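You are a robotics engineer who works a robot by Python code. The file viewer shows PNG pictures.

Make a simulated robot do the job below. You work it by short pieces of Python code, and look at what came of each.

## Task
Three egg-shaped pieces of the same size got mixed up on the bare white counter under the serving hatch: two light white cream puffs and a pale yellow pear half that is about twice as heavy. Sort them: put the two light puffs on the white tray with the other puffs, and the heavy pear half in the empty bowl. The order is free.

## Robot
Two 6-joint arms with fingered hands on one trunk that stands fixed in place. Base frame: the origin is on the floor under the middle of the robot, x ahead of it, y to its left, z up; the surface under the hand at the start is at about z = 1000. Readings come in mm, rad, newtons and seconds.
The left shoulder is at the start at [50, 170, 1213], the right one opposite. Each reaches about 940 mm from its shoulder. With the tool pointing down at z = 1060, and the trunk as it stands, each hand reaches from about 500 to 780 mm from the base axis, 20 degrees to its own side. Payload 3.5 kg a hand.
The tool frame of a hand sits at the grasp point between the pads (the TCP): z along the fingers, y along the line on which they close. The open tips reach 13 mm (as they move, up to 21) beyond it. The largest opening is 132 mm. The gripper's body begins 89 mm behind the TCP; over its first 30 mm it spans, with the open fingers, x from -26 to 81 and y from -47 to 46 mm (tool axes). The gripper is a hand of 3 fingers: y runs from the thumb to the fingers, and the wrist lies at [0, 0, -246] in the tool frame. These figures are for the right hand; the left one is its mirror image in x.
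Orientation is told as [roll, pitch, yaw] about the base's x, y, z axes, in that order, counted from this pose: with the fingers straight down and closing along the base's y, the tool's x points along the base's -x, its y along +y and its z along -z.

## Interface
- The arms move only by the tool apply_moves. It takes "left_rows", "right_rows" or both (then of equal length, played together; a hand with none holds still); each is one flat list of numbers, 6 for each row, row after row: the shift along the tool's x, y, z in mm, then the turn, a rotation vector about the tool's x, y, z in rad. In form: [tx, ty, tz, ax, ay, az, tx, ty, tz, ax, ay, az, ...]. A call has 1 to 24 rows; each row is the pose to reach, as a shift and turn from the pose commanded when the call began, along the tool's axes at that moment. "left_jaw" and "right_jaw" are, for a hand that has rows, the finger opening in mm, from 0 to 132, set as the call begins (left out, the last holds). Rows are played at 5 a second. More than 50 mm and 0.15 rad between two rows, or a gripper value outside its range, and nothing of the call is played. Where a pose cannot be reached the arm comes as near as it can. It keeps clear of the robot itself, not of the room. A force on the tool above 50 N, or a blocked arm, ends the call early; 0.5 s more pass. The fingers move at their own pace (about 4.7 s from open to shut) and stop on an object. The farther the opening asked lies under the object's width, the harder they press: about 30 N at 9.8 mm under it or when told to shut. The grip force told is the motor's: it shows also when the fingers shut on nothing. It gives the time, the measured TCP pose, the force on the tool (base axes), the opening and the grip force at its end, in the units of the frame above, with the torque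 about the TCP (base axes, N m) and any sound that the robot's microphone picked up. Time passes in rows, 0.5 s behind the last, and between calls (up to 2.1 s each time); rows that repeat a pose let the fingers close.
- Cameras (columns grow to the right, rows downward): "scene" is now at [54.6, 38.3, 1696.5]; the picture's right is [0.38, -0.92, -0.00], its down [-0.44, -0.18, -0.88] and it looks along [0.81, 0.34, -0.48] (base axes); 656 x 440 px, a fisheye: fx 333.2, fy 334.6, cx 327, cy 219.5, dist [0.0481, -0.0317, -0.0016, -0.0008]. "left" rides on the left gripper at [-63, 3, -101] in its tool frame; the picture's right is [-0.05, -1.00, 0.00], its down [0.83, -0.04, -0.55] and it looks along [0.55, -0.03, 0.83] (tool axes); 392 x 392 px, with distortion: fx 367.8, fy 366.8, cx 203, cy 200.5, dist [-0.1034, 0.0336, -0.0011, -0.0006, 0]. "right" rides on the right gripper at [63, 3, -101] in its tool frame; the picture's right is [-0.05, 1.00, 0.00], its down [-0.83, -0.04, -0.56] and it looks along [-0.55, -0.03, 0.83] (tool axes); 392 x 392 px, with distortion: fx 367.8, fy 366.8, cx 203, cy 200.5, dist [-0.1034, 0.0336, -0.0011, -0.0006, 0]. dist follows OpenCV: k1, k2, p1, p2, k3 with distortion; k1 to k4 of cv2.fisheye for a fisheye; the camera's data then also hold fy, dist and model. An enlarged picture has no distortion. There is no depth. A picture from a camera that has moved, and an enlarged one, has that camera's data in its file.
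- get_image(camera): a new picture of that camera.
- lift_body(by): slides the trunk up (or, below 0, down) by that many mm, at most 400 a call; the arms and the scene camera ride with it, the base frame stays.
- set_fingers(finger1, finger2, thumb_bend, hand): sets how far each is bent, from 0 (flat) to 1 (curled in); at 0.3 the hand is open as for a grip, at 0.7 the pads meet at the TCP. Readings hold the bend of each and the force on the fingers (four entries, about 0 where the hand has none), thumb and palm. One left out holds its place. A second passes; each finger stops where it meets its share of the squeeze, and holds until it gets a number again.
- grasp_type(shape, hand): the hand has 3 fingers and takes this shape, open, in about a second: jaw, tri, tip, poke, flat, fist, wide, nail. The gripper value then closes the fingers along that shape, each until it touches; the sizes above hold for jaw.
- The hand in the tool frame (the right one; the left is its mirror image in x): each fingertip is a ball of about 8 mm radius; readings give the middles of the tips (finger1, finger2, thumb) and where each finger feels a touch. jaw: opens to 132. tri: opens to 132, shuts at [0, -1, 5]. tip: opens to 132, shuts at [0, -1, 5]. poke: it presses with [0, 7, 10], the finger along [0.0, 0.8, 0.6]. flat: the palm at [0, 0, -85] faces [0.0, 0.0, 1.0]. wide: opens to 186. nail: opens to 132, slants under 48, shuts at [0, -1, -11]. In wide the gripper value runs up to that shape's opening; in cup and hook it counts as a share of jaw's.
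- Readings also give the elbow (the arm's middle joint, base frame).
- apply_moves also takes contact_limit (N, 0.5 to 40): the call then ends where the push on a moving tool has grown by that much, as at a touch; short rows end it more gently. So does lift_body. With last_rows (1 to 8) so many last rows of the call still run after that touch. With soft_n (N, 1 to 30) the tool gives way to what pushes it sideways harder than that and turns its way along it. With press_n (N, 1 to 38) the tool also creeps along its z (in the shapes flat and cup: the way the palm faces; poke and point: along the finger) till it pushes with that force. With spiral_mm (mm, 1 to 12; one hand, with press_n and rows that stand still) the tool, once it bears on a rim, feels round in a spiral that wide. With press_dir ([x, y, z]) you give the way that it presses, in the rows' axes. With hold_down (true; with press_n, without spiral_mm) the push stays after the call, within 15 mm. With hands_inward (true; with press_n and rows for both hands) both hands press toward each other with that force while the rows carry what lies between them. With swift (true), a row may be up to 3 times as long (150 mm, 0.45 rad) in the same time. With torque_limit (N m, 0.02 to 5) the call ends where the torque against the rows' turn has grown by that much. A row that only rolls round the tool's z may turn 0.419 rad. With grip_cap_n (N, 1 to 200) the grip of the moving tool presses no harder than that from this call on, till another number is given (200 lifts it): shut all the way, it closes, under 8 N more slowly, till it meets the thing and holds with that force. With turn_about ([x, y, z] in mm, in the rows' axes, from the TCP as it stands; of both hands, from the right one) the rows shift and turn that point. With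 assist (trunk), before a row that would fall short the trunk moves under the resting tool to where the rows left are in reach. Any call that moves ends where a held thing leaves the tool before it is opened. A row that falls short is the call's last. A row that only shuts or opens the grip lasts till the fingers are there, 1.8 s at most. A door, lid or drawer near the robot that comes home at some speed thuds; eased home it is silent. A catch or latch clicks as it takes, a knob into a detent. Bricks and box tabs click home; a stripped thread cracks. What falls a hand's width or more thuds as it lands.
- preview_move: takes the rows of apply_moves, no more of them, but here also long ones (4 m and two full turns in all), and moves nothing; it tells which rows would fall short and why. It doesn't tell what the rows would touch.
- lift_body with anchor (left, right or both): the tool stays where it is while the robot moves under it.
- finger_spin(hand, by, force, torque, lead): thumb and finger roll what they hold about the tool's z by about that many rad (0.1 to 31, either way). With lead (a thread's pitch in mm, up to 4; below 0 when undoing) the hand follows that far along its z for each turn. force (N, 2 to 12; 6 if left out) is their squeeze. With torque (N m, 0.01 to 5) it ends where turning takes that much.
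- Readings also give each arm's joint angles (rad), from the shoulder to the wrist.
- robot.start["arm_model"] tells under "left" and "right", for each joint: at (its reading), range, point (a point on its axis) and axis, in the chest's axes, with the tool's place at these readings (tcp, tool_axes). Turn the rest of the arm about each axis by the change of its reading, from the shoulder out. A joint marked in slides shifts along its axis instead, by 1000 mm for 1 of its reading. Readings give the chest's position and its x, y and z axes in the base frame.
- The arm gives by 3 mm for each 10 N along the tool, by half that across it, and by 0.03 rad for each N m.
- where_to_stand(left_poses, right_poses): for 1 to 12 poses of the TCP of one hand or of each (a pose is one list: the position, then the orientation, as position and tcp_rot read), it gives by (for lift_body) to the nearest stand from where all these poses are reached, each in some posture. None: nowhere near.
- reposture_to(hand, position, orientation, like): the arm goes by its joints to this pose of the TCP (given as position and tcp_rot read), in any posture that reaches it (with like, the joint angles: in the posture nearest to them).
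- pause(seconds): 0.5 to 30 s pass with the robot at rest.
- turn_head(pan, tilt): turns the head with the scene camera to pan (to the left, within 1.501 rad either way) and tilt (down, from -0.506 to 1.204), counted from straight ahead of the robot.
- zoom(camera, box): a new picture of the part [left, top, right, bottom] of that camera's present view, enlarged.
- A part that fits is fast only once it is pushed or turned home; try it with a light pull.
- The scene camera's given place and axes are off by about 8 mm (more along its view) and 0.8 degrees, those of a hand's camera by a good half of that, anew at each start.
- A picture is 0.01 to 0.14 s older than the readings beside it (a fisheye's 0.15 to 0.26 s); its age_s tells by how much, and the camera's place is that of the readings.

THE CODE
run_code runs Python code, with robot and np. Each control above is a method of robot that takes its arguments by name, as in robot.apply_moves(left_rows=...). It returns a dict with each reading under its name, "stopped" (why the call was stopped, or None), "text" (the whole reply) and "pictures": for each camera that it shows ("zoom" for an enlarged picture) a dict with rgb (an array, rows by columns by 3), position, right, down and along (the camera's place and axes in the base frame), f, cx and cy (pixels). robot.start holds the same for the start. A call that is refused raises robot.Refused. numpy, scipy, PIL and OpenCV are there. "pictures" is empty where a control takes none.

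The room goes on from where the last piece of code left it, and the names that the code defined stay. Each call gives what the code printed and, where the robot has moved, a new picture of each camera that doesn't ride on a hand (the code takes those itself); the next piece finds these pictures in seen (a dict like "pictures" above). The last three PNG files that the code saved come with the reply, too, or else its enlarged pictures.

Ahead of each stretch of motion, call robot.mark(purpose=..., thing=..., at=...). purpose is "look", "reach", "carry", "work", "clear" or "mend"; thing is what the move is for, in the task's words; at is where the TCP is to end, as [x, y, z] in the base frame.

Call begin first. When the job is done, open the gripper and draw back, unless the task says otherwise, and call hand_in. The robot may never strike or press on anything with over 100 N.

Request:
begin()

```text
The code runs in /workdir/runs/start0.
clock: 0.0
left_position: [684.2, 170.4, 1117.8]
left_tcp_rot: [-0.001, 0.003, 0.0]
left_wrist_force: [0.2, -0.4, -0.1]
left_moment: [-0.03, 0.03, 0.0]
left_gripper_width: 132.1
left_finger_force: 0.0
left_shape: jaw
left_bend: [0.3, 0.3, 0.3]
left_finger forces: [0.1, 0.0, 0.0, 0.1, 0.0, 0.0]
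left_fingertips: [[-11.6, 73.3, 5.0], [11.5, 73.3, 5.5], [-0.1, -74.5, 4.0]]
left_joint angles: [0.0, 1.806, 0.0, 0.23, 0.0, -1.806, 1.571]
left_elbow: [585.3, 169.1, 1341.3]
right_position: [641.8, -193.8, 1244.4]
right_tcp_rot: [-0.002, 0.001, -0.001]
right_wrist_force: [1.0, 0.3, -0.9]
right_moment: [0.01, -0.03, 0.0]
right_gripper_width: 131.9
right_finger_force: 0.0
right_shape: jaw
right_bend: [0.3, 0.3, 0.3]
right_finger forces: [0.0, 0.1, 0.0, 0.0, 0.0, 0.0]
right_fingertips: [[12.1, 74.3, 4.9], [-11.4, 74.4, 4.8], [-0.6, -75.5, 4.2]]
right_joint angles: [0.04, 2.011, 0.0, 0.234, -0.002, -2.009, -1.611]
right_elbow: [552.0, -191.3, 1449.7]
trunk travel left (down, up): [-698.0, 12.0]
chest position: [2.1, 0.8, 1213.5]
chest axes: [[1.0, -0.0002, -0.0012], [0.0002, 1.0, 0.0], [0.0012, 0.0, 1.0]]
head pan, tilt: [0.393, 0.499]
at 0 s; pictures: scene
```

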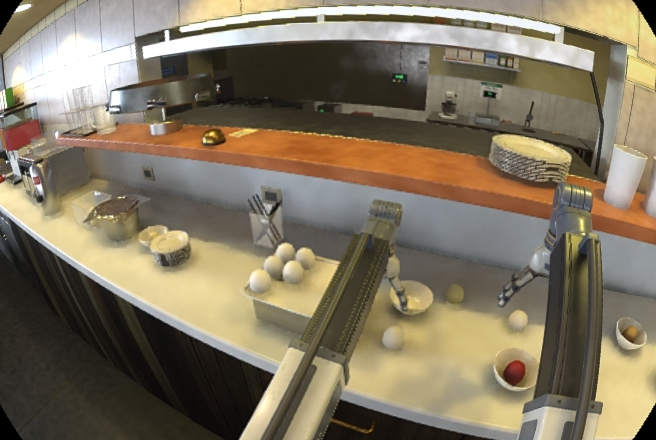

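```python
from PIL import Image
import cv2
print(robot.start.keys())
print(robot.start['arm_model'])
def save(p,name,s=1):
    im=Image.fromarray(p['rgb'])
    if s!=1: im=im.resize((int(im.width*s),int(im.height*s)),Image.LANCZOS)
    im.save(name)
p0=robot.start['pictures']['scene']
print({k:v for k,v in p0.items() if k!='rgb'})
z1=robot.zoom(camera='scene',box=[360,250,560,400])['pictures']['zoom']
print({k:v for k,v in z1.items() if k!='rgb'},z1['rgb'].shape)
save(z1,'a.png')
l=robot.get_image(camera='left')['pictures']['left']; save(l,'l.png',2)
r=robot.get_image(camera='right')['pictures']['right']; save(r,'r.png',2)
print({k:v for k,v in l.items() if k!='rgb'})
print({k:v for k,v in r.items() if k!='rgb'})
```

```text
dict_keys(['stopped', 'text', 'clock', 'left_position', 'left_tcp_rot', 'left_wrist_force', 'left_moment', 'left_gripper_width', 'left_finger_force', 'left_shape', 'left_bend', 'left_finger forces', 'left_fingertips', 'left_joint angles', 'left_elbow', 'right_position', 'right_tcp_rot', 'right_wrist_force', 'right_moment', 'right_gripper_width', 'right_finger_force', 'right_shape', 'right_bend', 'right_finger forces', 'right_fingertips', 'right_joint angles', 'right_elbow', 'trunk travel left (down, up)', 'chest position', 'chest axes', 'head pan, tilt', 'pictures', 'arm_model'])
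{'left': {'at': [0.0, 1.80711, 0.0, 0.23038, -0.00017, -1.80694, 1.57097], 'range': [[-1.8675, 1.8675], [0.66323, 2.40855], [0.0, 0.0], [0.0, 0.27925], [-2.86234, 2.86234], [-2.00713, 2.00713], [-3.00197, 3.00197]], 'point': [[48.7, 170.0, -129.2], [48.6, 170.0, 0.8], [340.2, 170.0, 71.4], [583.6, 170.0, 130.3], [583.6, 170.0, 130.3], [680.8, 170.0, 153.8], [680.9, 170.0, 88.8]], 'axis': [[-0.0012, 0.0, 1.0], [-0.0001, -1.0, 0.0], [0.0, 0.0, 0.0], [0.9719, -0.0001, 0.2352], [-0.9719, 0.0001, -0.2352], [0.0, -1.0, -0.0002], [-0.0013, -0.0002, 1.0]], 'slides': [False, False, False, True, False, False, False], 'tcp': [681.1, 170.0, -92.5], 'tool_axes': [[-1.0, -0.0001, -0.0013], [-0.0001, 1.0, 0.0002], [0.0013, 0.0002, -1.0]]}, 'right': {'at': [0.03962, 2.01097, 0.0, 0.23318, -0.00105, -2.0094, -1.61111], 'range': [[-1.8675, 1.8675], [0.66323, 2.40855], [0.0, 0.0], [0.0, 0.27925], [-2.86234, 2.86234], [-2.00713, 2.00713], [-3.00197, 3.00197]], 'point': [[48.7, -170.0, -129.2], [48.6, -170.0, 0.8], [319.6, -180.7, 129.0], [548.3, -189.8, 237.1], [548.3, -189.8, 237.1], [638.7, -193.3, 279.9], [638.8, -193.4, 214.9]], 'axis': [[0.0012, 0.0, -1.0], [-0.0395, -0.9992, 0.0], [0.0, 0.0, 0.0], [0.9034, -0.0358, 0.4272], [0.9034, -0.0358, 0.4272], [-0.04, -0.9992, 0.001], [0.0027, -0.0011, -1.0]], 'slides': [False, False, False, True, False, False, False], 'tcp': [639.3, -193.6, 33.5], 'tool_axes': [[-1.0, -0.0003, -0.0027], [-0.0003, 1.0, -0.0011], [0.0027, -0.0011, -1.0]]}}
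{'position': array([  54.6,   38.3, 1696.5]), 'right': array([ 3.818e-01, -9.242e-01, -5.000e-04]), 'down': array([-0.4432, -0.1827, -0.8776]), 'along': array([ 0.811 ,  0.3353, -0.4794]), 'f': 333.2, 'cx': 327.0, 'cy': 219.5, 'fy': 334.6, 'dist': array([ 0.0481, -0.0317, -0.0016, -0.0008]), 'model': 'fisheye', 'age_s': 0.231}
{'position': array([  54.6,   38.3, 1696.5]), 'right': array([ 3.818e-01, -9.242e-01, -5.000e-04]), 'down': array([-0.4432, -0.1827, -0.8776]), 'along': array([ 0.811 ,  0.3353, -0.4794]), 'f': 785.2, 'cx': -78.4, 'cy': 8.8, 'age_s': 0.231} (656, 656, 3)
{'position': array([ 746.4,  173.9, 1218.5]), 'right': array([ 5.230e-02, -9.987e-01, -2.000e-04]), 'down': array([-0.8306, -0.0436,  0.5552]), 'along': array([-0.5544, -0.0289, -0.8317]), 'f': 367.8, 'cx': 203.0, 'cy': 200.5, 'fy': 366.8, 'dist': array([-0.1034,  0.0336, -0.0011, -0.0006,  0.    ]), 'model': 'radial', 'age_s': 0.128}
{'position': array([ 578.6, -191. , 1344.4]), 'right': array([ 0.0545,  0.9986, -0.0012]), 'down': array([ 0.8294, -0.0446,  0.5569]), 'along': array([ 0.556 , -0.0313, -0.8306]), 'f': 367.8, 'cx': 203.0, 'cy': 200.5, 'fy': 366.8, 'dist': array([-0.1034,  0.0336, -0.0011, -0.0006,  0.    ]), 'model': 'radial', 'age_s': 0.125}
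at 0 s; pictures: a.png, l.png, r.png
```

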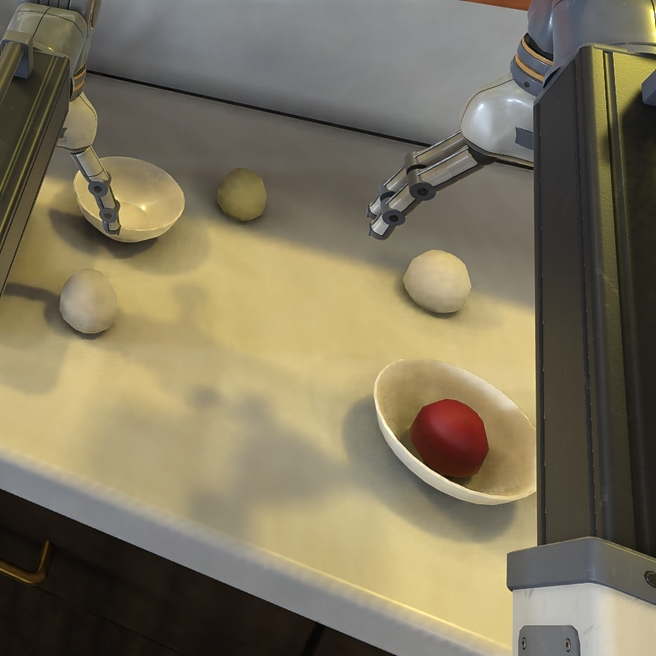

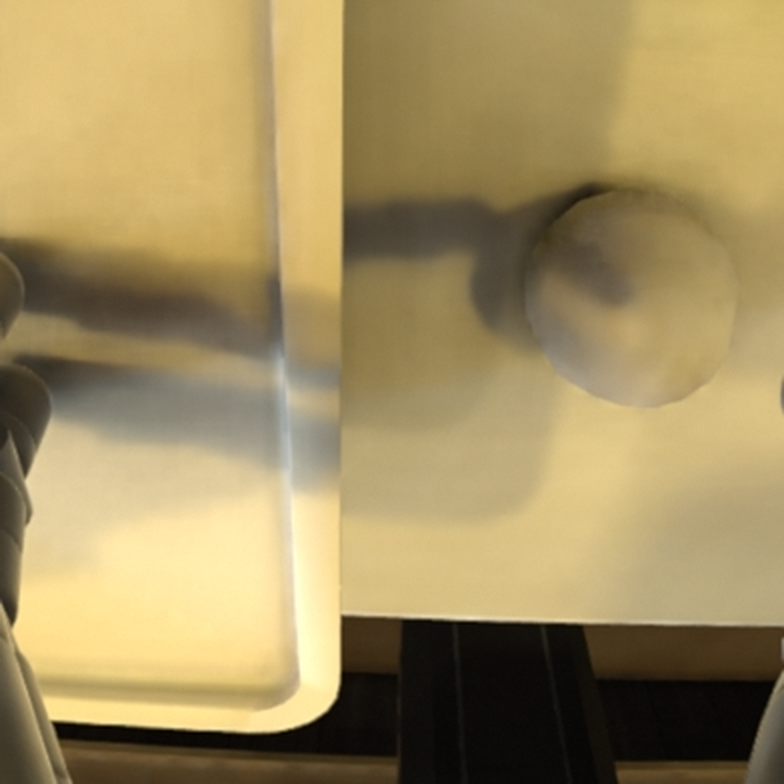

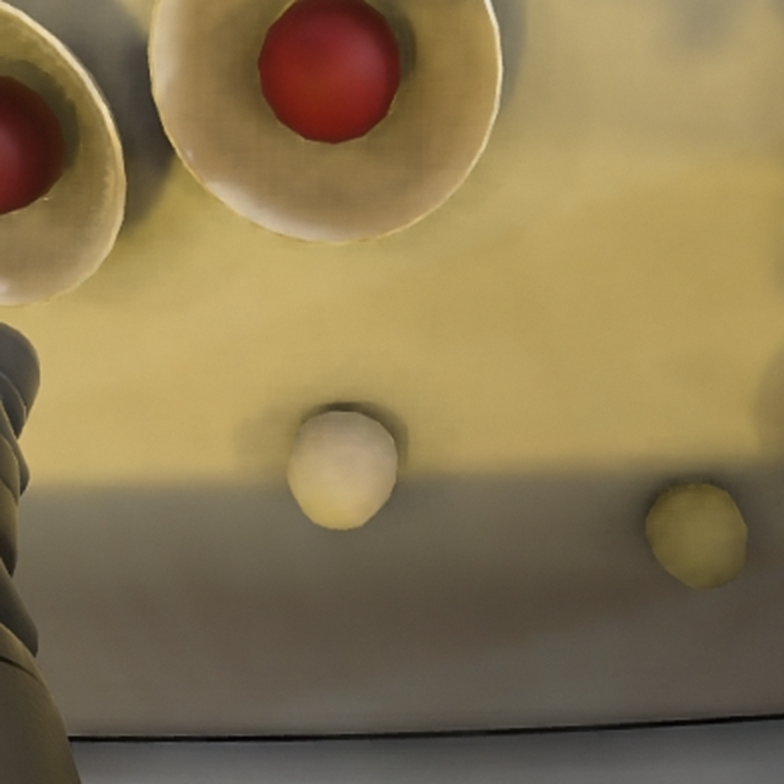

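```python
def zoom(box,name,cam='scene'):
    z=robot.zoom(camera=cam,box=box)['pictures']['zoom']; save(z,name); return z
z2=zoom([230,215,380,365],'a.png')
z3=zoom([375,255,485,365],'b.png')
z4=zoom([330,100,656,330],'c.png')
for z in (z2,z3,z4): print({k:v for k,v in z.items() if k!='rgb'},z['rgb'].shape)
```

```text
{'position': array([  54.6,   38.3, 1696.5]), 'right': array([ 3.818e-01, -9.242e-01, -5.000e-04]), 'down': array([-0.4432, -0.1827, -0.8776]), 'along': array([ 0.811 ,  0.3353, -0.4794]), 'f': 1347.1, 'cx': 426.9, 'cy': 18.5, 'age_s': 0.231} (656, 656, 3)
{'position': array([  54.6,   38.3, 1696.5]), 'right': array([ 3.818e-01, -9.242e-01, -5.000e-04]), 'down': array([-0.4432, -0.1827, -0.8776]), 'along': array([ 0.811 ,  0.3353, -0.4794]), 'f': 1651.6, 'cx': -240.0, 'cy': -171.3, 'age_s': 0.231} (656, 656, 3)
{'position': array([  54.6,   38.3, 1696.5]), 'right': array([ 3.818e-01, -9.242e-01, -5.000e-04]), 'down': array([-0.4432, -0.1827, -0.8776]), 'along': array([ 0.811 ,  0.3353, -0.4794]), 'f': 414.1, 'cx': -3.8, 'cy': 338.2, 'age_s': 0.231} (656, 656, 3)
at 0 s; pictures: a.png, b.png, c.png
```

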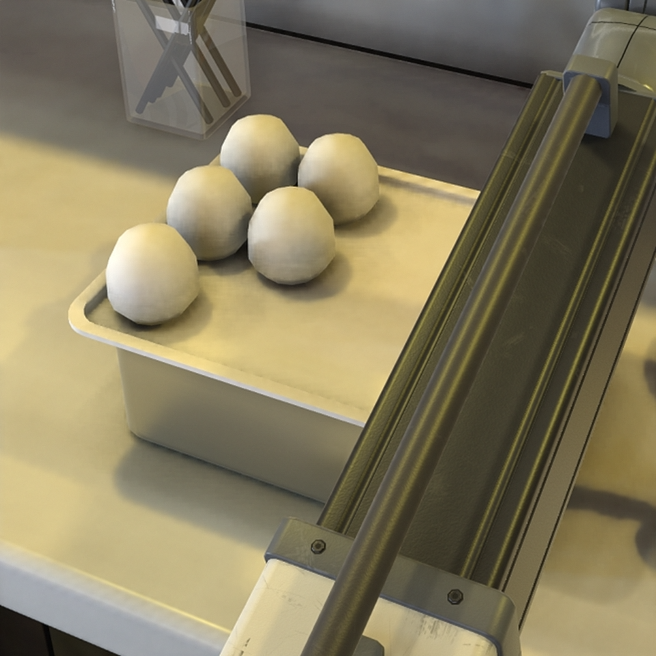

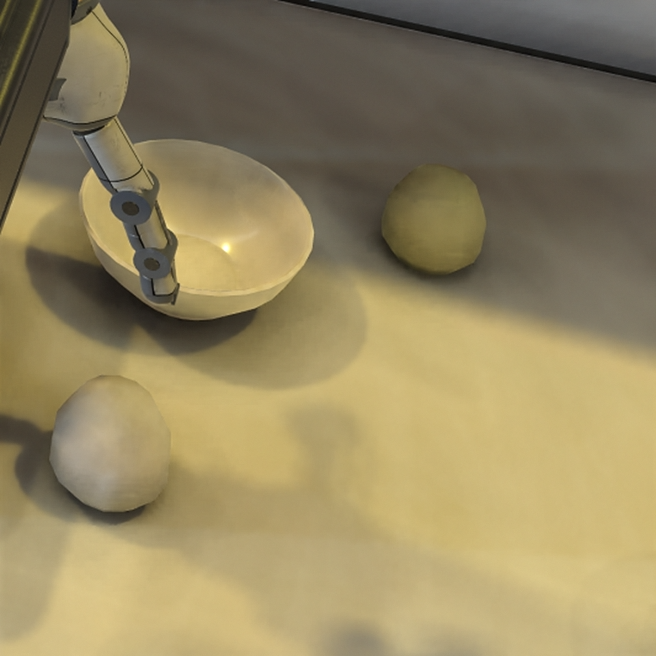

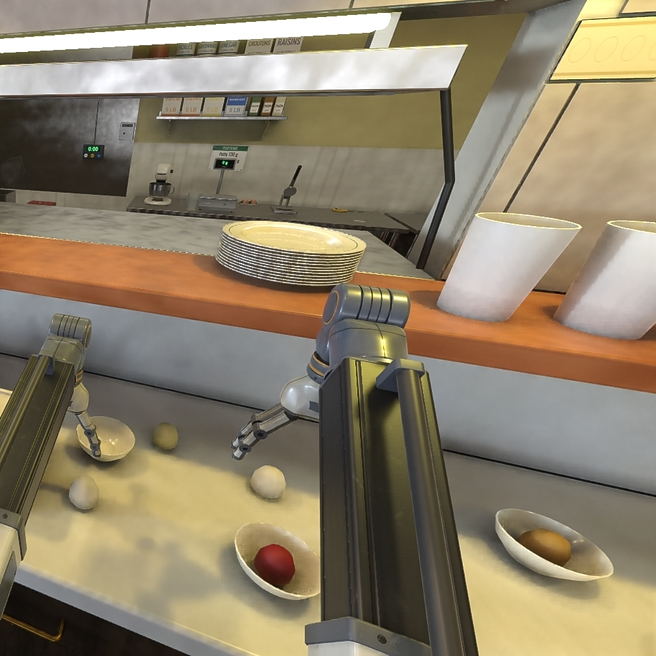

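```python
from scipy.spatial.transform import Rotation as Rot
np.set_printoptions(precision=1,suppress=True)
def ray(p,u,v):
    K=np.array([[p['f'],0,p['cx']],[0,p.get('fy',p['f']),p['cy']],[0,0,1.]])
    pt=np.array([[[u,v]]],float)
    if p.get('model')=='fisheye': x,y=cv2.fisheye.undistortPoints(pt,K,np.array(p['dist']))[0,0]
    elif p.get('model')=='radial': x,y=cv2.undistortPoints(pt,K,np.array(p['dist']))[0,0]
    else: x,y=(u-p['cx'])/p['f'],(v-p['cy'])/p['f']
    d=x*p['right']+y*p['down']+p['along']
    return np.array(p['position'],float),d/np.linalg.norm(d)
def onz(p,u,v,z):
    o,d=ray(p,u,v); return o+d*(z-o[2])/d[2]
def tri(*rs):
    A=np.zeros((3,3));b=np.zeros(3)
    for o,d in rs:
        M=np.eye(3)-np.outer(d,d);A+=M;b+=M@o
    x=np.linalg.solve(A,b)
    return x,[round(float(np.linalg.norm(np.cross(x-o,d))),1) for o,d in rs]
def proj(p,X):
    X=np.atleast_2d(np.array(X,float))-p['position']
    c=np.stack([X@p['right'],X@p['down'],X@p['along']],1)
    K=np.array([[p['f'],0,p['cx']],[0,p.get('fy',p['f']),p['cy']],[0,0,1.]])
    if p.get('model')=='fisheye': return cv2.fisheye.projectPoints(c[None],np.zeros(3),np.zeros(3),K,np.array(p['dist']))[0][0]
    return cv2.projectPoints(c,np.zeros(3),np.zeros(3),K,np.array(p.get('dist',np.zeros(5))))[0][:,0]
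print('puffA',tri(ray(z3,111,444),ray(l,632/2,297/2)))
print('puffB',tri(ray(z1,437,282),ray(r,342/2,468/2)))
print('pear',tri(ray(z3,434,219),ray(r,697/2,535/2)))
print('red',tri(ray(z1,449,438),ray(r,330/2,69/2)))
for z in (990,1000,1010):
    print(z,'wall',onz(z3,400,22,z),onz(z3,650,78,z),onz(r,50,369,z),onz(r,380,360,z))
    print('   front',onz(l,175,307,z),onz(l,380,313,z),onz(z1,100,487,z),onz(z1,400,612,z))
for z in (1040,1050,1060):
    print(z,'bowl',[onz(z3,u,v,z) for u,v in [(80,195),(314,235),(175,140),(220,295)]])
for z in (1060,1080,1100):
    print(z,'tray',[onz(z2,u,v,z) for u,v in [(70,315),(100,338),(362,420),(380,167),(478,192)]],[onz(l,u/2,v/2,z) for u,v in [(343,10),(341,600),(250,732),(60,722)]])
```

```text
puffA (array([ 658.2,  100.1, 1025.2]), [3.1, 3.1])
puffB (array([ 826.6, -242.8, 1031.9]), [4.0, 4.0])
pear (array([ 878.3,  -42.1, 1043.4]), [2.7, 2.7])
red (array([ 625.7, -226.1, 1033.4]), [2.1, 2.1])
990 wall [1155.1  -15.3  990. ] [1150.9 -181.3  990. ] [1162.2 -495.1  990. ] [1167.3   85.1  990. ]
   front [472.4 185.9 990. ] [470.2 -14.4 990. ] [492.   48.1 990. ] [ 485.1 -187.1  990. ]
1000 wall [1139.6  -14.6 1000. ] [1135.3 -178.2 1000. ] [1145.8 -486.6 1000. ] [1150.7   77.3 1000. ]
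   front [ 484.4  185.3 1000. ] [ 482.3   -6.2 1000. ] [ 485.9   48.  1000. ] [ 479.  -183.9 1000. ]
1010 wall [1124.   -13.8 1010. ] [1119.8 -175.1 1010. ] [1129.3 -478.  1010. ] [1134.1   69.5 1010. ]
   front [ 496.4  184.8 1010. ] [ 494.4    2.1 1010. ] [ 479.7   47.8 1010. ] [ 472.9 -180.7 1010. ]
1040 bowl [array([ 820.7,  151. , 1040. ]), array([ 838.1,   19.7, 1040. ]), array([ 892.8,  108.2, 1040. ]), array([ 769.7,   62. , 1040. ])]
1050 bowl [array([ 809. ,  149.3, 1050. ]), array([ 826.2,   20. , 1050. ]), array([ 880. ,  107.1, 1050. ]), array([ 758.8,   61.7, 1050. ])]
1060 bowl [array([ 797.4,  147.6, 1060. ]), array([ 814.3,   20.3, 1060. ]), array([ 867.2,  106. , 1060. ]), array([ 747.9,   61.3, 1060. ])]
1060 tray [array([ 634.2,  549.4, 1060. ]), array([ 622.4,  516.3, 1060. ]), array([ 622. ,  317.8, 1060. ]), array([ 881.9,  422. , 1060. ]), array([ 880.1,  335.6, 1060. ])] [array([ 731.9,  185.4, 1060. ]), array([ 563. ,  185.1, 1060. ]), array([ 484.1,  220.3, 1060. ]), array([ 483.5,  294.6, 1060. ])]
1080 tray [array([ 616. ,  533.3, 1080. ]), array([ 604.6,  501.3, 1080. ]), array([ 604.2,  309. , 1080. ]), array([ 855.9,  410. , 1080. ]), array([ 854.2,  326.2, 1080. ])] [array([ 733.7,  184. , 1080. ]), array([ 586.1,  183.7, 1080. ]), array([ 517.2,  214.4, 1080. ]), array([ 516.7,  279.3, 1080. ])]
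1100 tray [array([ 597.8,  517.3, 1100. ]), array([ 586.7,  486.3, 1100. ]), array([ 586.3,  300.2, 1100. ]), array([ 829.9,  397.9, 1100. ]), array([ 828.3,  316.9, 1100. ])] [array([ 735.5,  182.5, 1100. ]), array([ 609.3,  182.3, 1100. ]), array([ 550.3,  208.6, 1100. ]), array([ 549.9,  264.1, 1100. ])]
at 0 s; pictures: none, as the robot has not moved
```

```python
R0=np.diag([-1.,1,-1])
def Rof(rpy): return Rot.from_euler('xyz',rpy).as_matrix()@R0
def tips(s,h): return np.array(s[h+'_position'])+np.array(s[h+'_fingertips'])@Rof(s[h+'_tcp_rot']).T
s=robot.start
def mark(p,pts,name,sc=1):
    im=np.array(Image.fromarray(p['rgb']).resize((p['rgb'].shape[1]*sc,p['rgb'].shape[0]*sc),Image.LANCZOS))
    for u,v in proj(p,pts): cv2.circle(im,(int(round((u+.5)*sc-.5)),int(round((v+.5)*sc-.5))),3,(255,0,0),1)
    Image.fromarray(im).save(name)
za=zoom([380,275,435,330],'a.png'); mark(za,tips(s,'left'),'a.png')
zb=zoom([485,262,540,317],'b.png'); mark(zb,tips(s,'right'),'b.png')
print(proj(za,tips(s,'left')),proj(zb,tips(s,'right')))
mark(l,tips(s,'left'),'c.png',2)
```

```text
[[-136.9  227.5]
 [-158.9  269.7]
 [ 274.3  360.8]] [[195.1 417.5]
 [187.2 358.2]
 [883.9 550.3]]
at 0 s; pictures: a.png, b.png, c.png
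```

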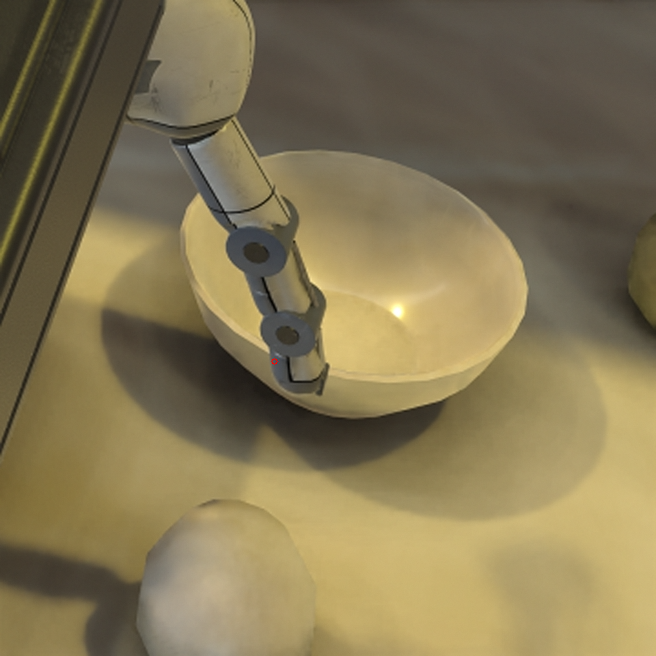

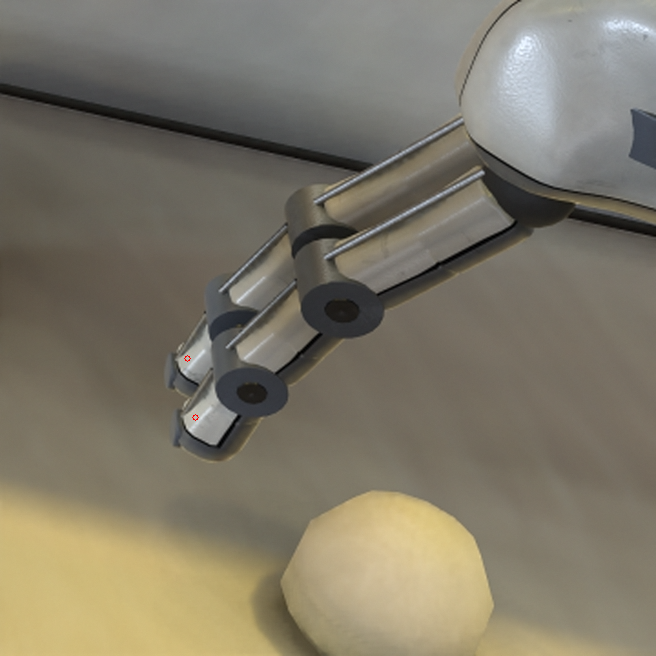

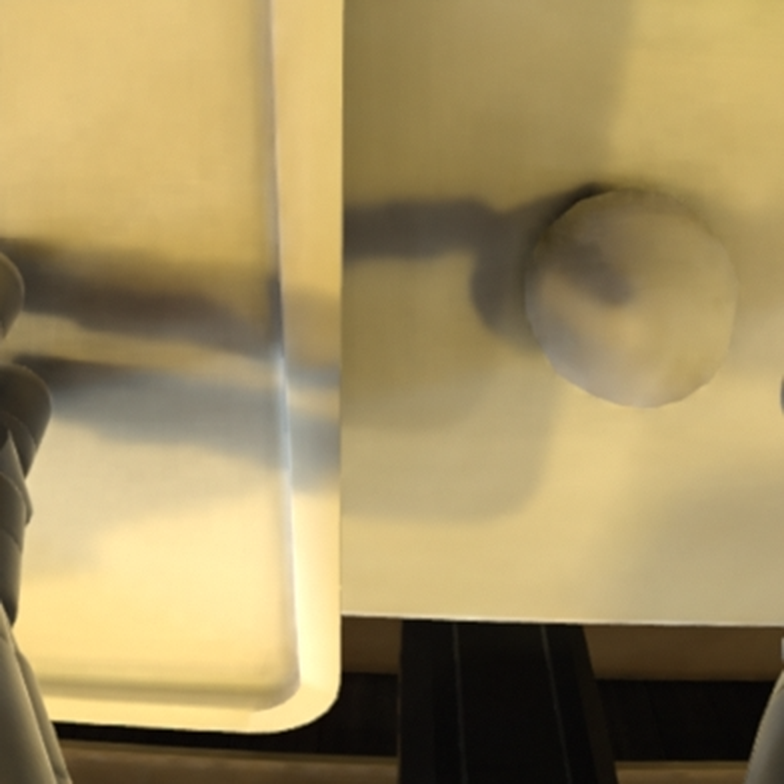

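```python
zs=zoom([570,130,656,260],'a.png')
zr1=zoom([130,190,220,280],'b.png','right')
zr2=zoom([302,222,392,312],'c.png','right')
for z in (zs,zr1,zr2): print({k:v for k,v in z.items() if k!='rgb'},z['rgb'].shape)
```

```text
{'position': array([  54.6,   38.3, 1696.5]), 'right': array([ 0.4, -0.9, -0. ]), 'down': array([-0.4, -0.2, -0.9]), 'along': array([ 0.8,  0.3, -0.5]), 'f': 994.8, 'cx': -870.4, 'cy': 444.3, 'age_s': 0.231} (656, 656, 3)
{'position': array([ 578.6, -191. , 1344.4]), 'right': array([ 0.1,  1. , -0. ]), 'down': array([ 0.8, -0. ,  0.6]), 'along': array([ 0.6, -0. , -0.8]), 'f': 1583.3, 'cx': 317.7, 'cy': 45.4, 'age_s': 0.125} (392, 392, 3)
{'position': array([ 578.6, -191. , 1344.4]), 'right': array([ 0.1,  1. , -0. ]), 'down': array([ 0.8, -0. ,  0.6]), 'along': array([ 0.6, -0. , -0.8]), 'f': 1498.0, 'cx': -406.8, 'cy': -84.8, 'age_s': 0.125} (392, 392, 3)
at 0 s; pictures: a.png, b.png, c.png
```

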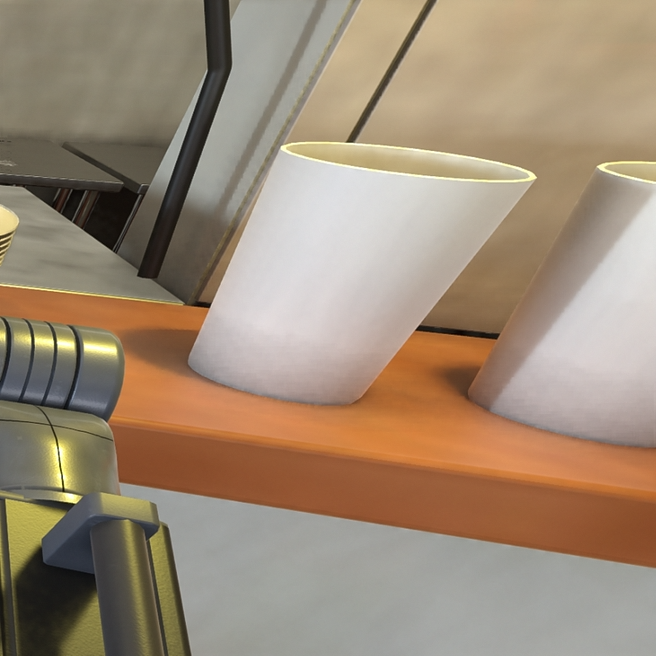

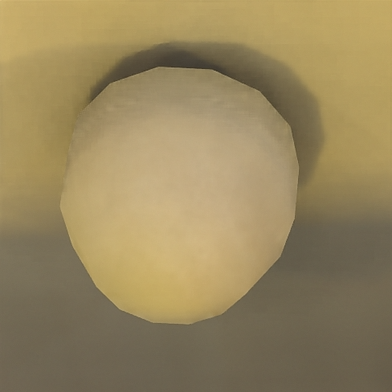

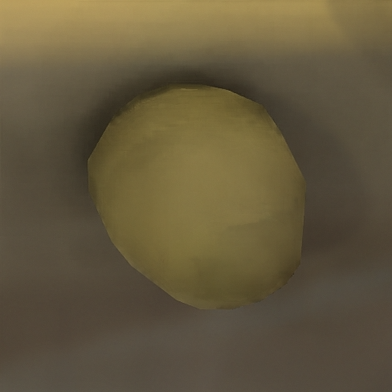

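```python
# rotation correction of the scene camera from fingertips
obs=[(za,300,370,tips(s,'left')[2]),(zb,209,433,tips(s,'right')[0]),(zb,200,372,tips(s,'right')[1])]
A=np.array([ray(p,u,v)[1] for p,u,v,X in obs]);B=np.array([(X-p['position'])/np.linalg.norm(X-p['position']) for p,u,v,X in obs])
rv=np.cross(A,B).mean(0); Rc=Rot.from_rotvec(rv).as_matrix(); print(np.degrees(rv)*10)
def C(p):
    q=dict(p)
    for k in('right','down','along'): q[k]=Rc@p[k]
    return q
print('puffA',tri(ray(C(z3),111,444),ray(l,632/2,297/2)),onz(C(z3),111,444,1032),onz(l,632/2,297/2,1032))
print('puffB',tri(ray(C(z1),437,282),ray(zr1,180,196)),onz(C(z1),437,282,1032),onz(zr1,180,196,1032))
print('pear',tri(ray(C(z3),434,219),ray(zr2,196,197)),onz(C(z3),434,219,1032),onz(zr2,196,197,1032))
def onx(p,u,v,x):
    o,d=ray(p,u,v); return o+d*(x-o[0])/d[0]
print('wall',onz(C(z3),400,22,1000))
b=onx(C(zs),460,335,1145);print('shelf back',b)
f=onz(C(zs),400,461,b[2]);print('front',f,onx(C(zs),400,527,f[0]))
for z in (1100,1110,1120):
    print(z,'tray',[onz(C(z2),u,v,z) for u,v in [(70,315),(100,338),(362,420),(380,167),(478,192)]],[onz(l,u/2,v/2,z) for u,v in [(343,10),(341,600),(250,732),(60,722)]])
print('tray base',onz(C(z2),135,436,1000),onz(C(z2),322,502,1000))
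for z in (1120,1135):
  print('puffs',[onz(C(z2),u,v,z) for u,v in [(152,274),(209,212),(260,158),(339,178),(291,235)]])
o,d=ray(C(z2),291,235); print(87/1347*((onz(C(z2),291,235,1130)-o)@z2['along']))
for z in (1040,1050,1060):
    P=np.array([onz(C(za),u,v,z) for u,v in [(180,232),(200,187),(320,150),(430,173),(510,242),(527,290),(490,352),(420,376),(345,378),(215,315)]])
    c=np.linalg.lstsq(np.c_[2*P[:,:2],np.ones(len(P))],(P[:,:2]**2).sum(1),rcond=None)[0]
    print(z,'bowl',c[:2],np.sqrt(c[2]+c[0]**2+c[1]**2))
print('bowl floor back',onz(C(za),335,292,1006),onz(C(za),425,360,1006),'front base',onz(C(za),350,418,1000))
```

```text
[ 2.1 -1.6  3. ]
puffA (array([ 659.4,  103.6, 1028.8]), [1.0, 1.0]) [ 656.9  102.4 1032. ] [ 660.6  105.7 1032. ]
puffB (array([ 837.8, -242.1, 1023.6]), [0.9, 0.9]) [ 827.2 -239.2 1032. ] [ 831.8 -240.2 1032. ]
pear (array([ 890.7,  -37. , 1034.8]), [0.6, 0.6]) [ 893.3  -37.4 1032. ] [ 894.3  -35.2 1032. ]
wall [1146.2   -6.6 1000. ]
shelf back [1145.  -652.9 1392.9]
front [ 851.1 -477.3 1392.9] [ 851.1 -496.8 1349.2]
1100 tray [array([ 599.9,  525. , 1100. ]), array([ 588.9,  493.6, 1100. ]), array([ 588.8,  306.3, 1100. ]), array([ 834.3,  406.3, 1100. ]), array([ 832.6,  324.6, 1100. ])] [array([ 735.5,  182.5, 1100. ]), array([ 609.3,  182.3, 1100. ]), array([ 550.3,  208.6, 1100. ]), array([ 549.9,  264.1, 1100. ])]
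1110 tray [array([ 590.8,  516.8, 1110. ]), array([ 579.9,  486. , 1110. ]), array([ 579.9,  301.8, 1110. ]), array([ 821.2,  400.1, 1110. ]), array([ 819.6,  319.8, 1110. ])] [array([ 736.4,  181.8, 1110. ]), array([ 620.9,  181.6, 1110. ]), array([ 566.8,  205.6, 1110. ]), array([ 566.5,  256.5, 1110. ])]
1120 tray [array([ 581.7,  508.7, 1120. ]), array([ 571. ,  478.4, 1120. ]), array([ 570.9,  297.3, 1120. ]), array([ 808.2,  394. , 1120. ]), array([ 806.5,  315. , 1120. ])] [array([ 737.4,  181.1, 1120. ]), array([ 632.4,  180.9, 1120. ]), array([ 583.4,  202.7, 1120. ]), array([ 583. ,  248.9, 1120. ])]
tray base [ 604.6  489.8 1000. ] [ 602.6  344.5 1000. ]
puffs [array([ 636.6,  482.7, 1120. ]), array([ 710.7,  483.1, 1120. ]), array([ 784.3,  482.6, 1120. ]), array([ 783.7,  416. , 1120. ]), array([ 709.6,  416.8, 1120. ])]
puffs [array([ 621.5,  471.1, 1135. ]), array([ 693.7,  471.6, 1135. ]), array([ 765.3,  471.1, 1135. ]), array([ 764.7,  406.2, 1135. ]), array([ 692.5,  407. , 1135. ])]
59.307980938933206
1040 bowl [836.3  93.4] 66.7406969018902
1050 bowl [824.4  92.6] 65.72408308770103
1060 bowl [812.5  91.7] 64.70746927349931
bowl floor back [ 853.5   98.2 1006. ] [ 828.1   58.6 1006. ] front base [ 791.9   80.8 1000. ]
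at 0 s; pictures: none, as the robot has not moved
```

```python
from scipy.interpolate import PchipInterpolator
st=robot.start
def pose(h): return np.array(st[h+'_position'],float),Rof(st[h+'_tcp_rot'])
def RR(yaw=0,tilt=0): return Rof([0,-np.radians(tilt),np.radians(yaw)])
def plan(h,wps,step=32,astep=0.11,nmin=3):
    p0_,R0_=pose(h)
    P=[p0_]+[np.array(w[0],float) for w in wps]
    V=[np.zeros(3)]+[Rot.from_matrix(R0_.T@w[1]).as_rotvec() for w in wps]
    P=np.array(P);V=np.array(V)
    d=np.maximum(np.linalg.norm(np.diff(P,axis=0),axis=1)/step,np.linalg.norm(np.diff(V,axis=0),axis=1)/astep)
    t=np.r_[0,np.cumsum(d)]
    f=PchipInterpolator(t,np.c_[P,V])
    n=max(nmin,int(np.ceil(t[-1]+1.2)))
    w=np.ones(n); w[0]=.6; w[-1]=.45
    if n>4: w[-2]=.8
    X=f(np.cumsum(w)/w.sum()*t[-1])
    rows=np.c_[(X[:,:3]-p0_)@R0_,X[:,3:]]
    return rows,X[:,:3]
def show(h):
    print('t',st['clock'],'stopped',st['stopped'])
    for k in ('position','tcp_rot','wrist_force','moment','gripper_width','finger_force','finger forces','fingertips','joint angles'): print(' ',k,st[h+'_'+k])
    print('  chest',st['chest position'])
def go(h,wps,jaw=None,step=32,astep=0.11,nmin=3,hold=0,**kw):
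    global st
    rows,X=plan(h,wps,step,astep,nmin)
    if hold: rows=np.r_[rows,np.repeat(rows[-1:],hold,0)]
    a={h+'_rows':[float(x) for x in rows.ravel()]}
    if jaw is not None: a[h+'_jaw']=jaw
    st=robot.apply_moves(**a,**kw); show(h); return st
def prev(h,wps,**k):
    rows,X=plan(h,wps,**k); print(X)
    print(robot.preview_move(**{h+'_rows':[float(x) for x in rows.ravel()]})['text'])
def cam(h,name):
    p=robot.get_image(camera=h)['pictures'][h]; save(p,name,2); return p
w=[([683,167,1146],RR()),([670,132,1155],RR()),([660,106,1135],RR()),([659,104,1095],RR())]
prev('left',w,step=22)
robot.mark(purpose='reach',thing='cream puff',at=[659,104,1036])
go('left',w,jaw=86,step=22)
l2=cam('left','l.png'); mark(l2,[[659,104,1031]],'l.png',2)
```

```text
[[ 683.9  169.6 1133.2]
 [ 682.4  165.3 1147.7]
 [ 675.1  145.7 1153.7]
 [ 667.5  125.3 1153.5]
 [ 660.8  107.9 1139.9]
 [ 659.4  104.9 1123. ]
 [ 659.1  104.1 1105.9]
 [ 659.   104.  1095. ]]
every row is in reach
left fingertips at the last pose, as now bent (base frame): [[669.0, 178.0, 1092.0], [645.0, 178.0, 1091.0], [657.0, 29.0, 1092.0]]
t 2.8 stopped None
  position [657.2, 103.4, 1095.6]
  tcp_rot [-0.001, 0.003, 0.0]
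  wrist_force [0.1, -0.4, 0.0]
  moment [0.02, -0.03, -0.01]
  gripper_width 86.0
  finger_force 0.0
  finger forces [0.1, 0.0, 0.0, 0.0, 0.0, 0.0]
  fingertips [[-12.1, 48.8, 6.4], [11.8, 49.7, 6.0], [0.4, -51.8, 3.9]]
  joint angles [-0.112, 1.784, 0.0, 0.204, 0.0, -1.784, 1.682]
  chest [2.0, 0.7, 1213.5]
at 3 s; pictures: scene, l.png
```

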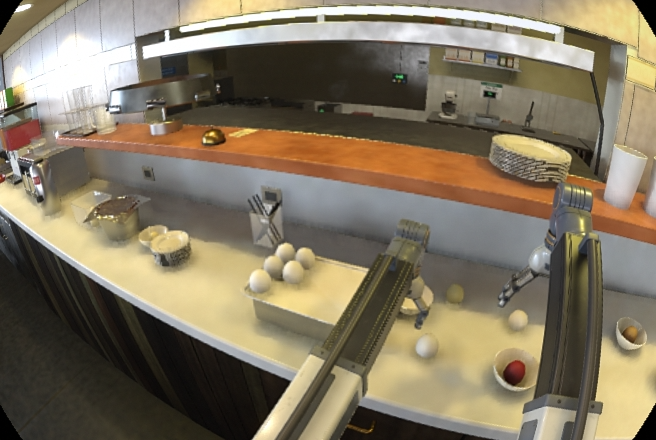

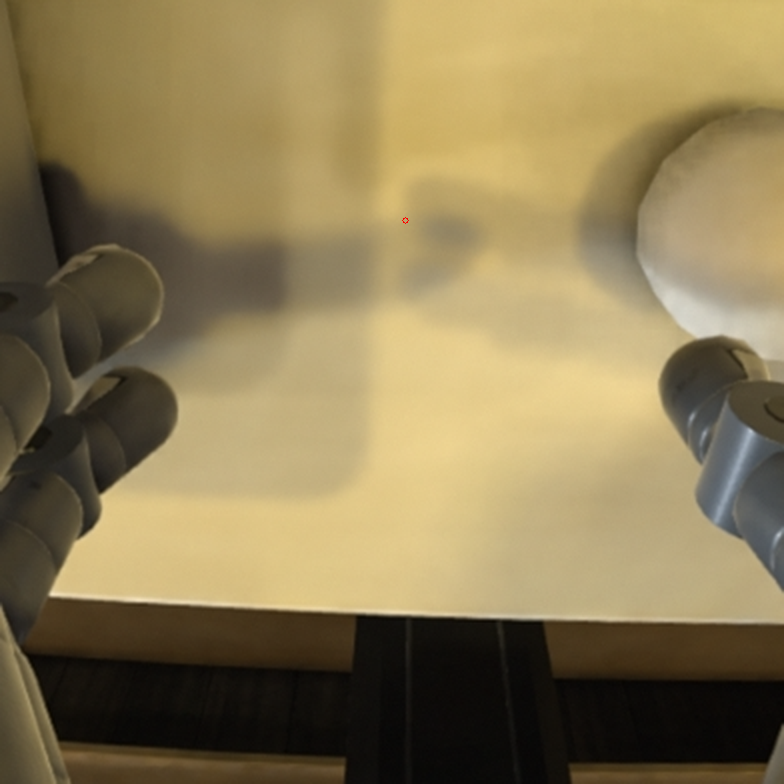

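```python
print(st['text'])
z5=zoom([385,290,470,375],'a.png')
l3=cam('left','l.png')
z6=zoom([235,225,385,375],'b.png')
```

```text
clock: 2.8
left_position: [657.2, 103.4, 1095.6]
left_tcp_rot: [-0.001, 0.003, 0.0]
left_wrist_force: [0.1, -0.4, 0.0]
left_moment: [0.02, -0.03, -0.01]
left_gripper_width: 86.0
left_finger_force: 0.0
left_shape: jaw
left_bend: [0.44, 0.44, 0.44]
left_finger forces: [0.1, 0.0, 0.0, 0.0, 0.0, 0.0]
left_fingertips: [[-12.1, 48.8, 6.4], [11.8, 49.7, 6.0], [0.4, -51.8, 3.9]]
left_joint angles: [-0.112, 1.784, 0.0, 0.204, 0.0, -1.784, 1.682]
left_elbow: [561.6, 112.1, 1324.0]
right_position: [641.6, -194.1, 1244.5]
right_tcp_rot: [-0.002, 0.001, -0.001]
right_wrist_force: [-1.0, 0.1, -0.7]
right_moment: [0.04, 0.01, -0.01]
right_gripper_width: 131.9
right_finger_force: 0.0
right_shape: jaw
right_bend: [0.3, 0.3, 0.3]
right_finger forces: [0.0, 0.1, 0.0, 0.0, 0.0, 0.0]
right_fingertips: [[12.1, 74.3, 4.9], [-11.4, 74.4, 4.8], [-0.6, -75.5, 4.2]]
right_joint angles: [0.04, 2.011, 0.0, 0.234, -0.002, -2.011, -1.611]
right_elbow: [552.0, -191.3, 1449.7]
left joints allow a turn about the tool's z of: [4.538, -1.222]
trunk travel left (down, up): [-698.0, 12.0]
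chest position: [2.0, 0.7, 1213.5]
chest axes: [[1.0, 0.0, -0.0011], [0.0, 1.0, 0.0001], [0.0011, -0.0001, 1.0]]
head pan, tilt: [0.393, 0.499]
at 3 s; pictures: a.png, l.png, b.png
```

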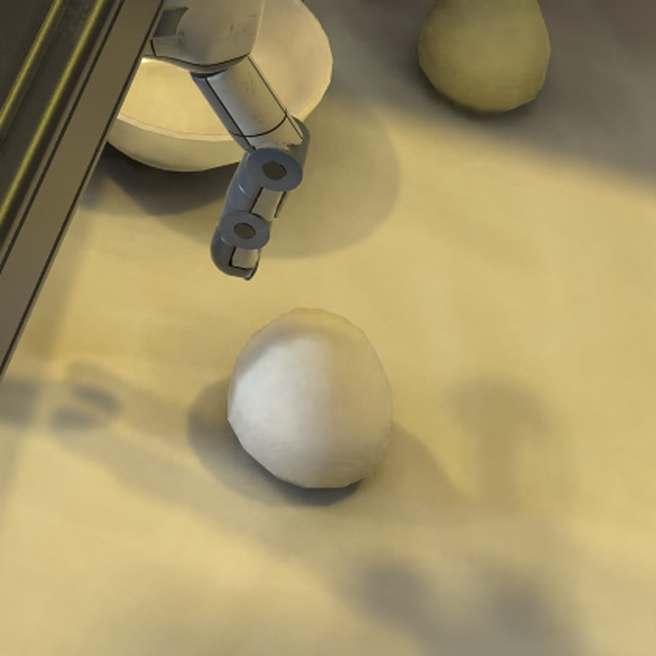

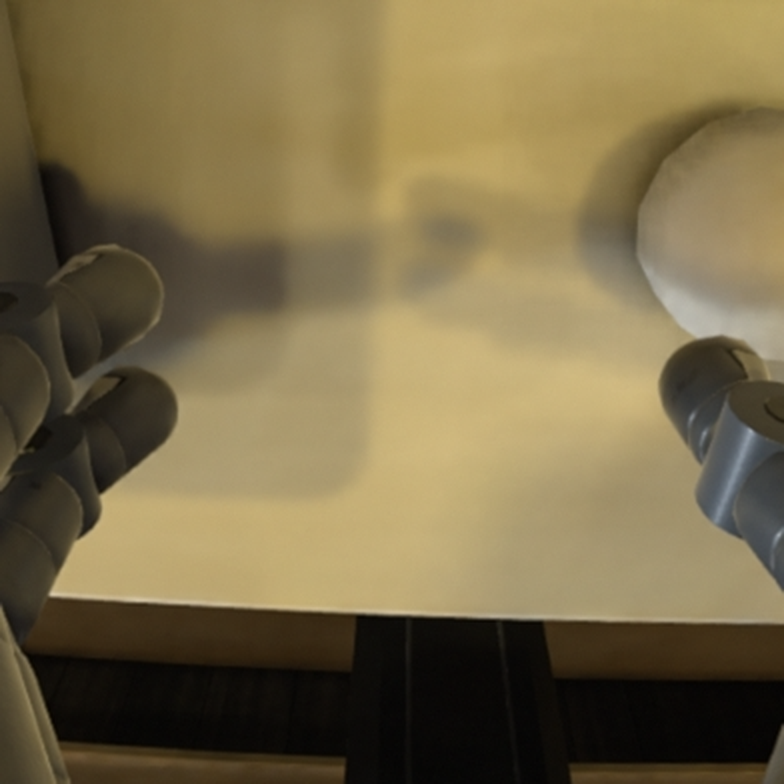

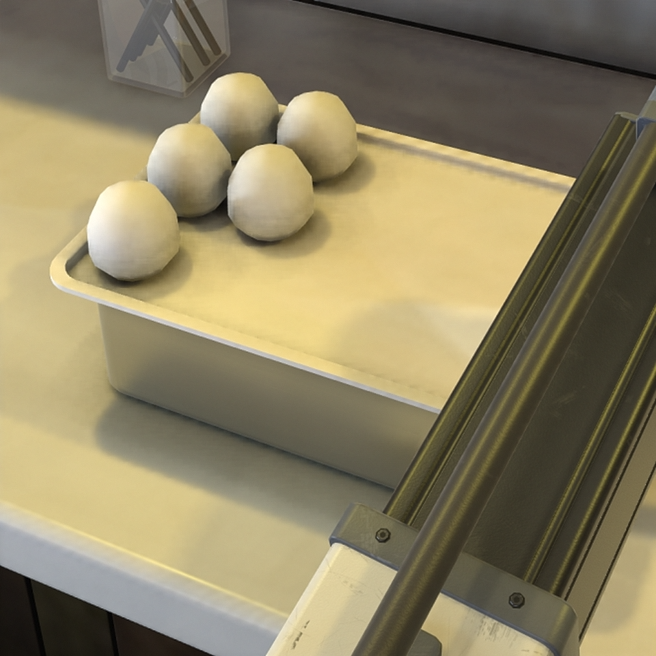

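```python
def cone(p,pts,sc=1):
    D=np.array([ray(p,(u+.5)/sc-.5,(v+.5)/sc-.5)[1] for u,v in pts])
    n=np.linalg.lstsq(D,np.ones(len(D)),rcond=None)[0]
    a=np.arccos(1/np.linalg.norm(n))
    return (np.array(p['position'],float),n/np.linalg.norm(n)),a
c1,a1=cone(l3,[(783,109),(755,107),(715,118),(668,155),(645,200),(637,235),(645,275),(662,310),(688,336),(783,361)],2)
c2,a2=cone(C(z5),[(228,412),(235,365),(260,328),(305,308),(350,320),(380,360),(393,410),(385,455),(362,480),(330,488),(285,481),(250,455)])
X,e=tri(c1,c2);print(X,e,np.linalg.norm(X-c1[0])*np.sin(a1),np.linalg.norm(X-c2[0])*np.sin(a2))
for c in (c1,c2): print(c[0]+c[1]*(1031-c[0][2])/c[1][2])
print(proj(C(z5),tips(st,'left')),proj(l3,tips(st,'left'))*2)
```

```text
[ 660.3   13.6 1029. ] [1.3, 1.3] 30.797753121780502 31.204271805727767
[ 660.7   16.  1031. ]
[ 659.3   12.5 1031. ]
[[-28.8 165. ]
 [-46.8 205.4]
 [226.7 258.5]] [[110.1 271.5]
 [126.2 395.1]
 [705.2 373. ]]
at 3 s; pictures: none, as the robot has not moved
```

```python
robot.mark(purpose='reach',thing='cream puff',at=[660,14,1032])
go('left',[([659,60,1100],RR()),([660,22,1097],RR()),([660,14,1082],RR())],step=24)
l4=cam('left','l.png'); mark(l4,[[660,14,1031]],'l.png',2)
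```

```text
t 4.3 stopped None
  position [661.2, 14.5, 1082.8]
  tcp_rot [0.007, -0.005, 0.0]
  wrist_force [-0.3, -0.3, -0.1]
  moment [-0.01, -0.02, 0.01]
  gripper_width 86.0
  finger_force 0.0
  finger forces [0.0, 0.0, 0.0, 0.0, 0.0, 0.0]
  fingertips [[-12.1, 48.8, 6.4], [11.8, 49.7, 6.0], [0.4, -51.8, 3.9]]
  joint angles [-0.253, 1.756, 0.0, 0.218, -0.005, -1.751, 1.822]
  chest [2.1, 0.5, 1213.5]
at 4 s; pictures: scene, l.png
```

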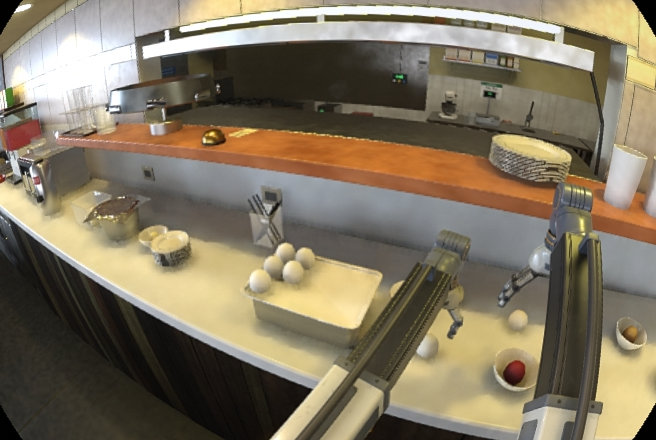

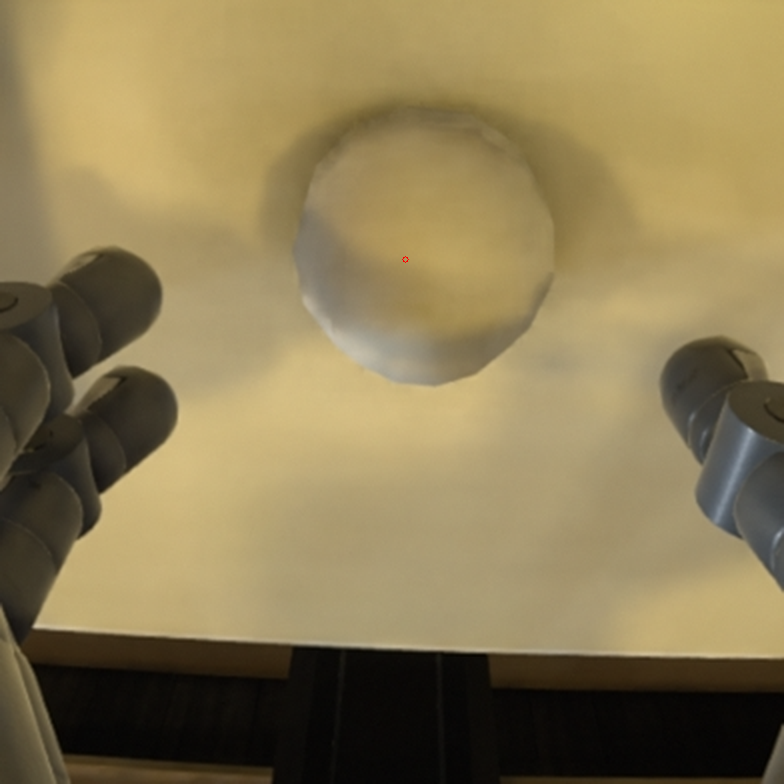

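```python
g=robot.get_image(camera='left'); print(g['text']); l4=g['pictures']['left']; mark(l4,[[660,14,1031]],'l.png',2)
print(l4['position'])
z7=zoom([240,220,400,380],'b.png')
```

```text
taken
[ 722.6   16.5 1183. ]
at 4 s; pictures: l.png, b.png
```

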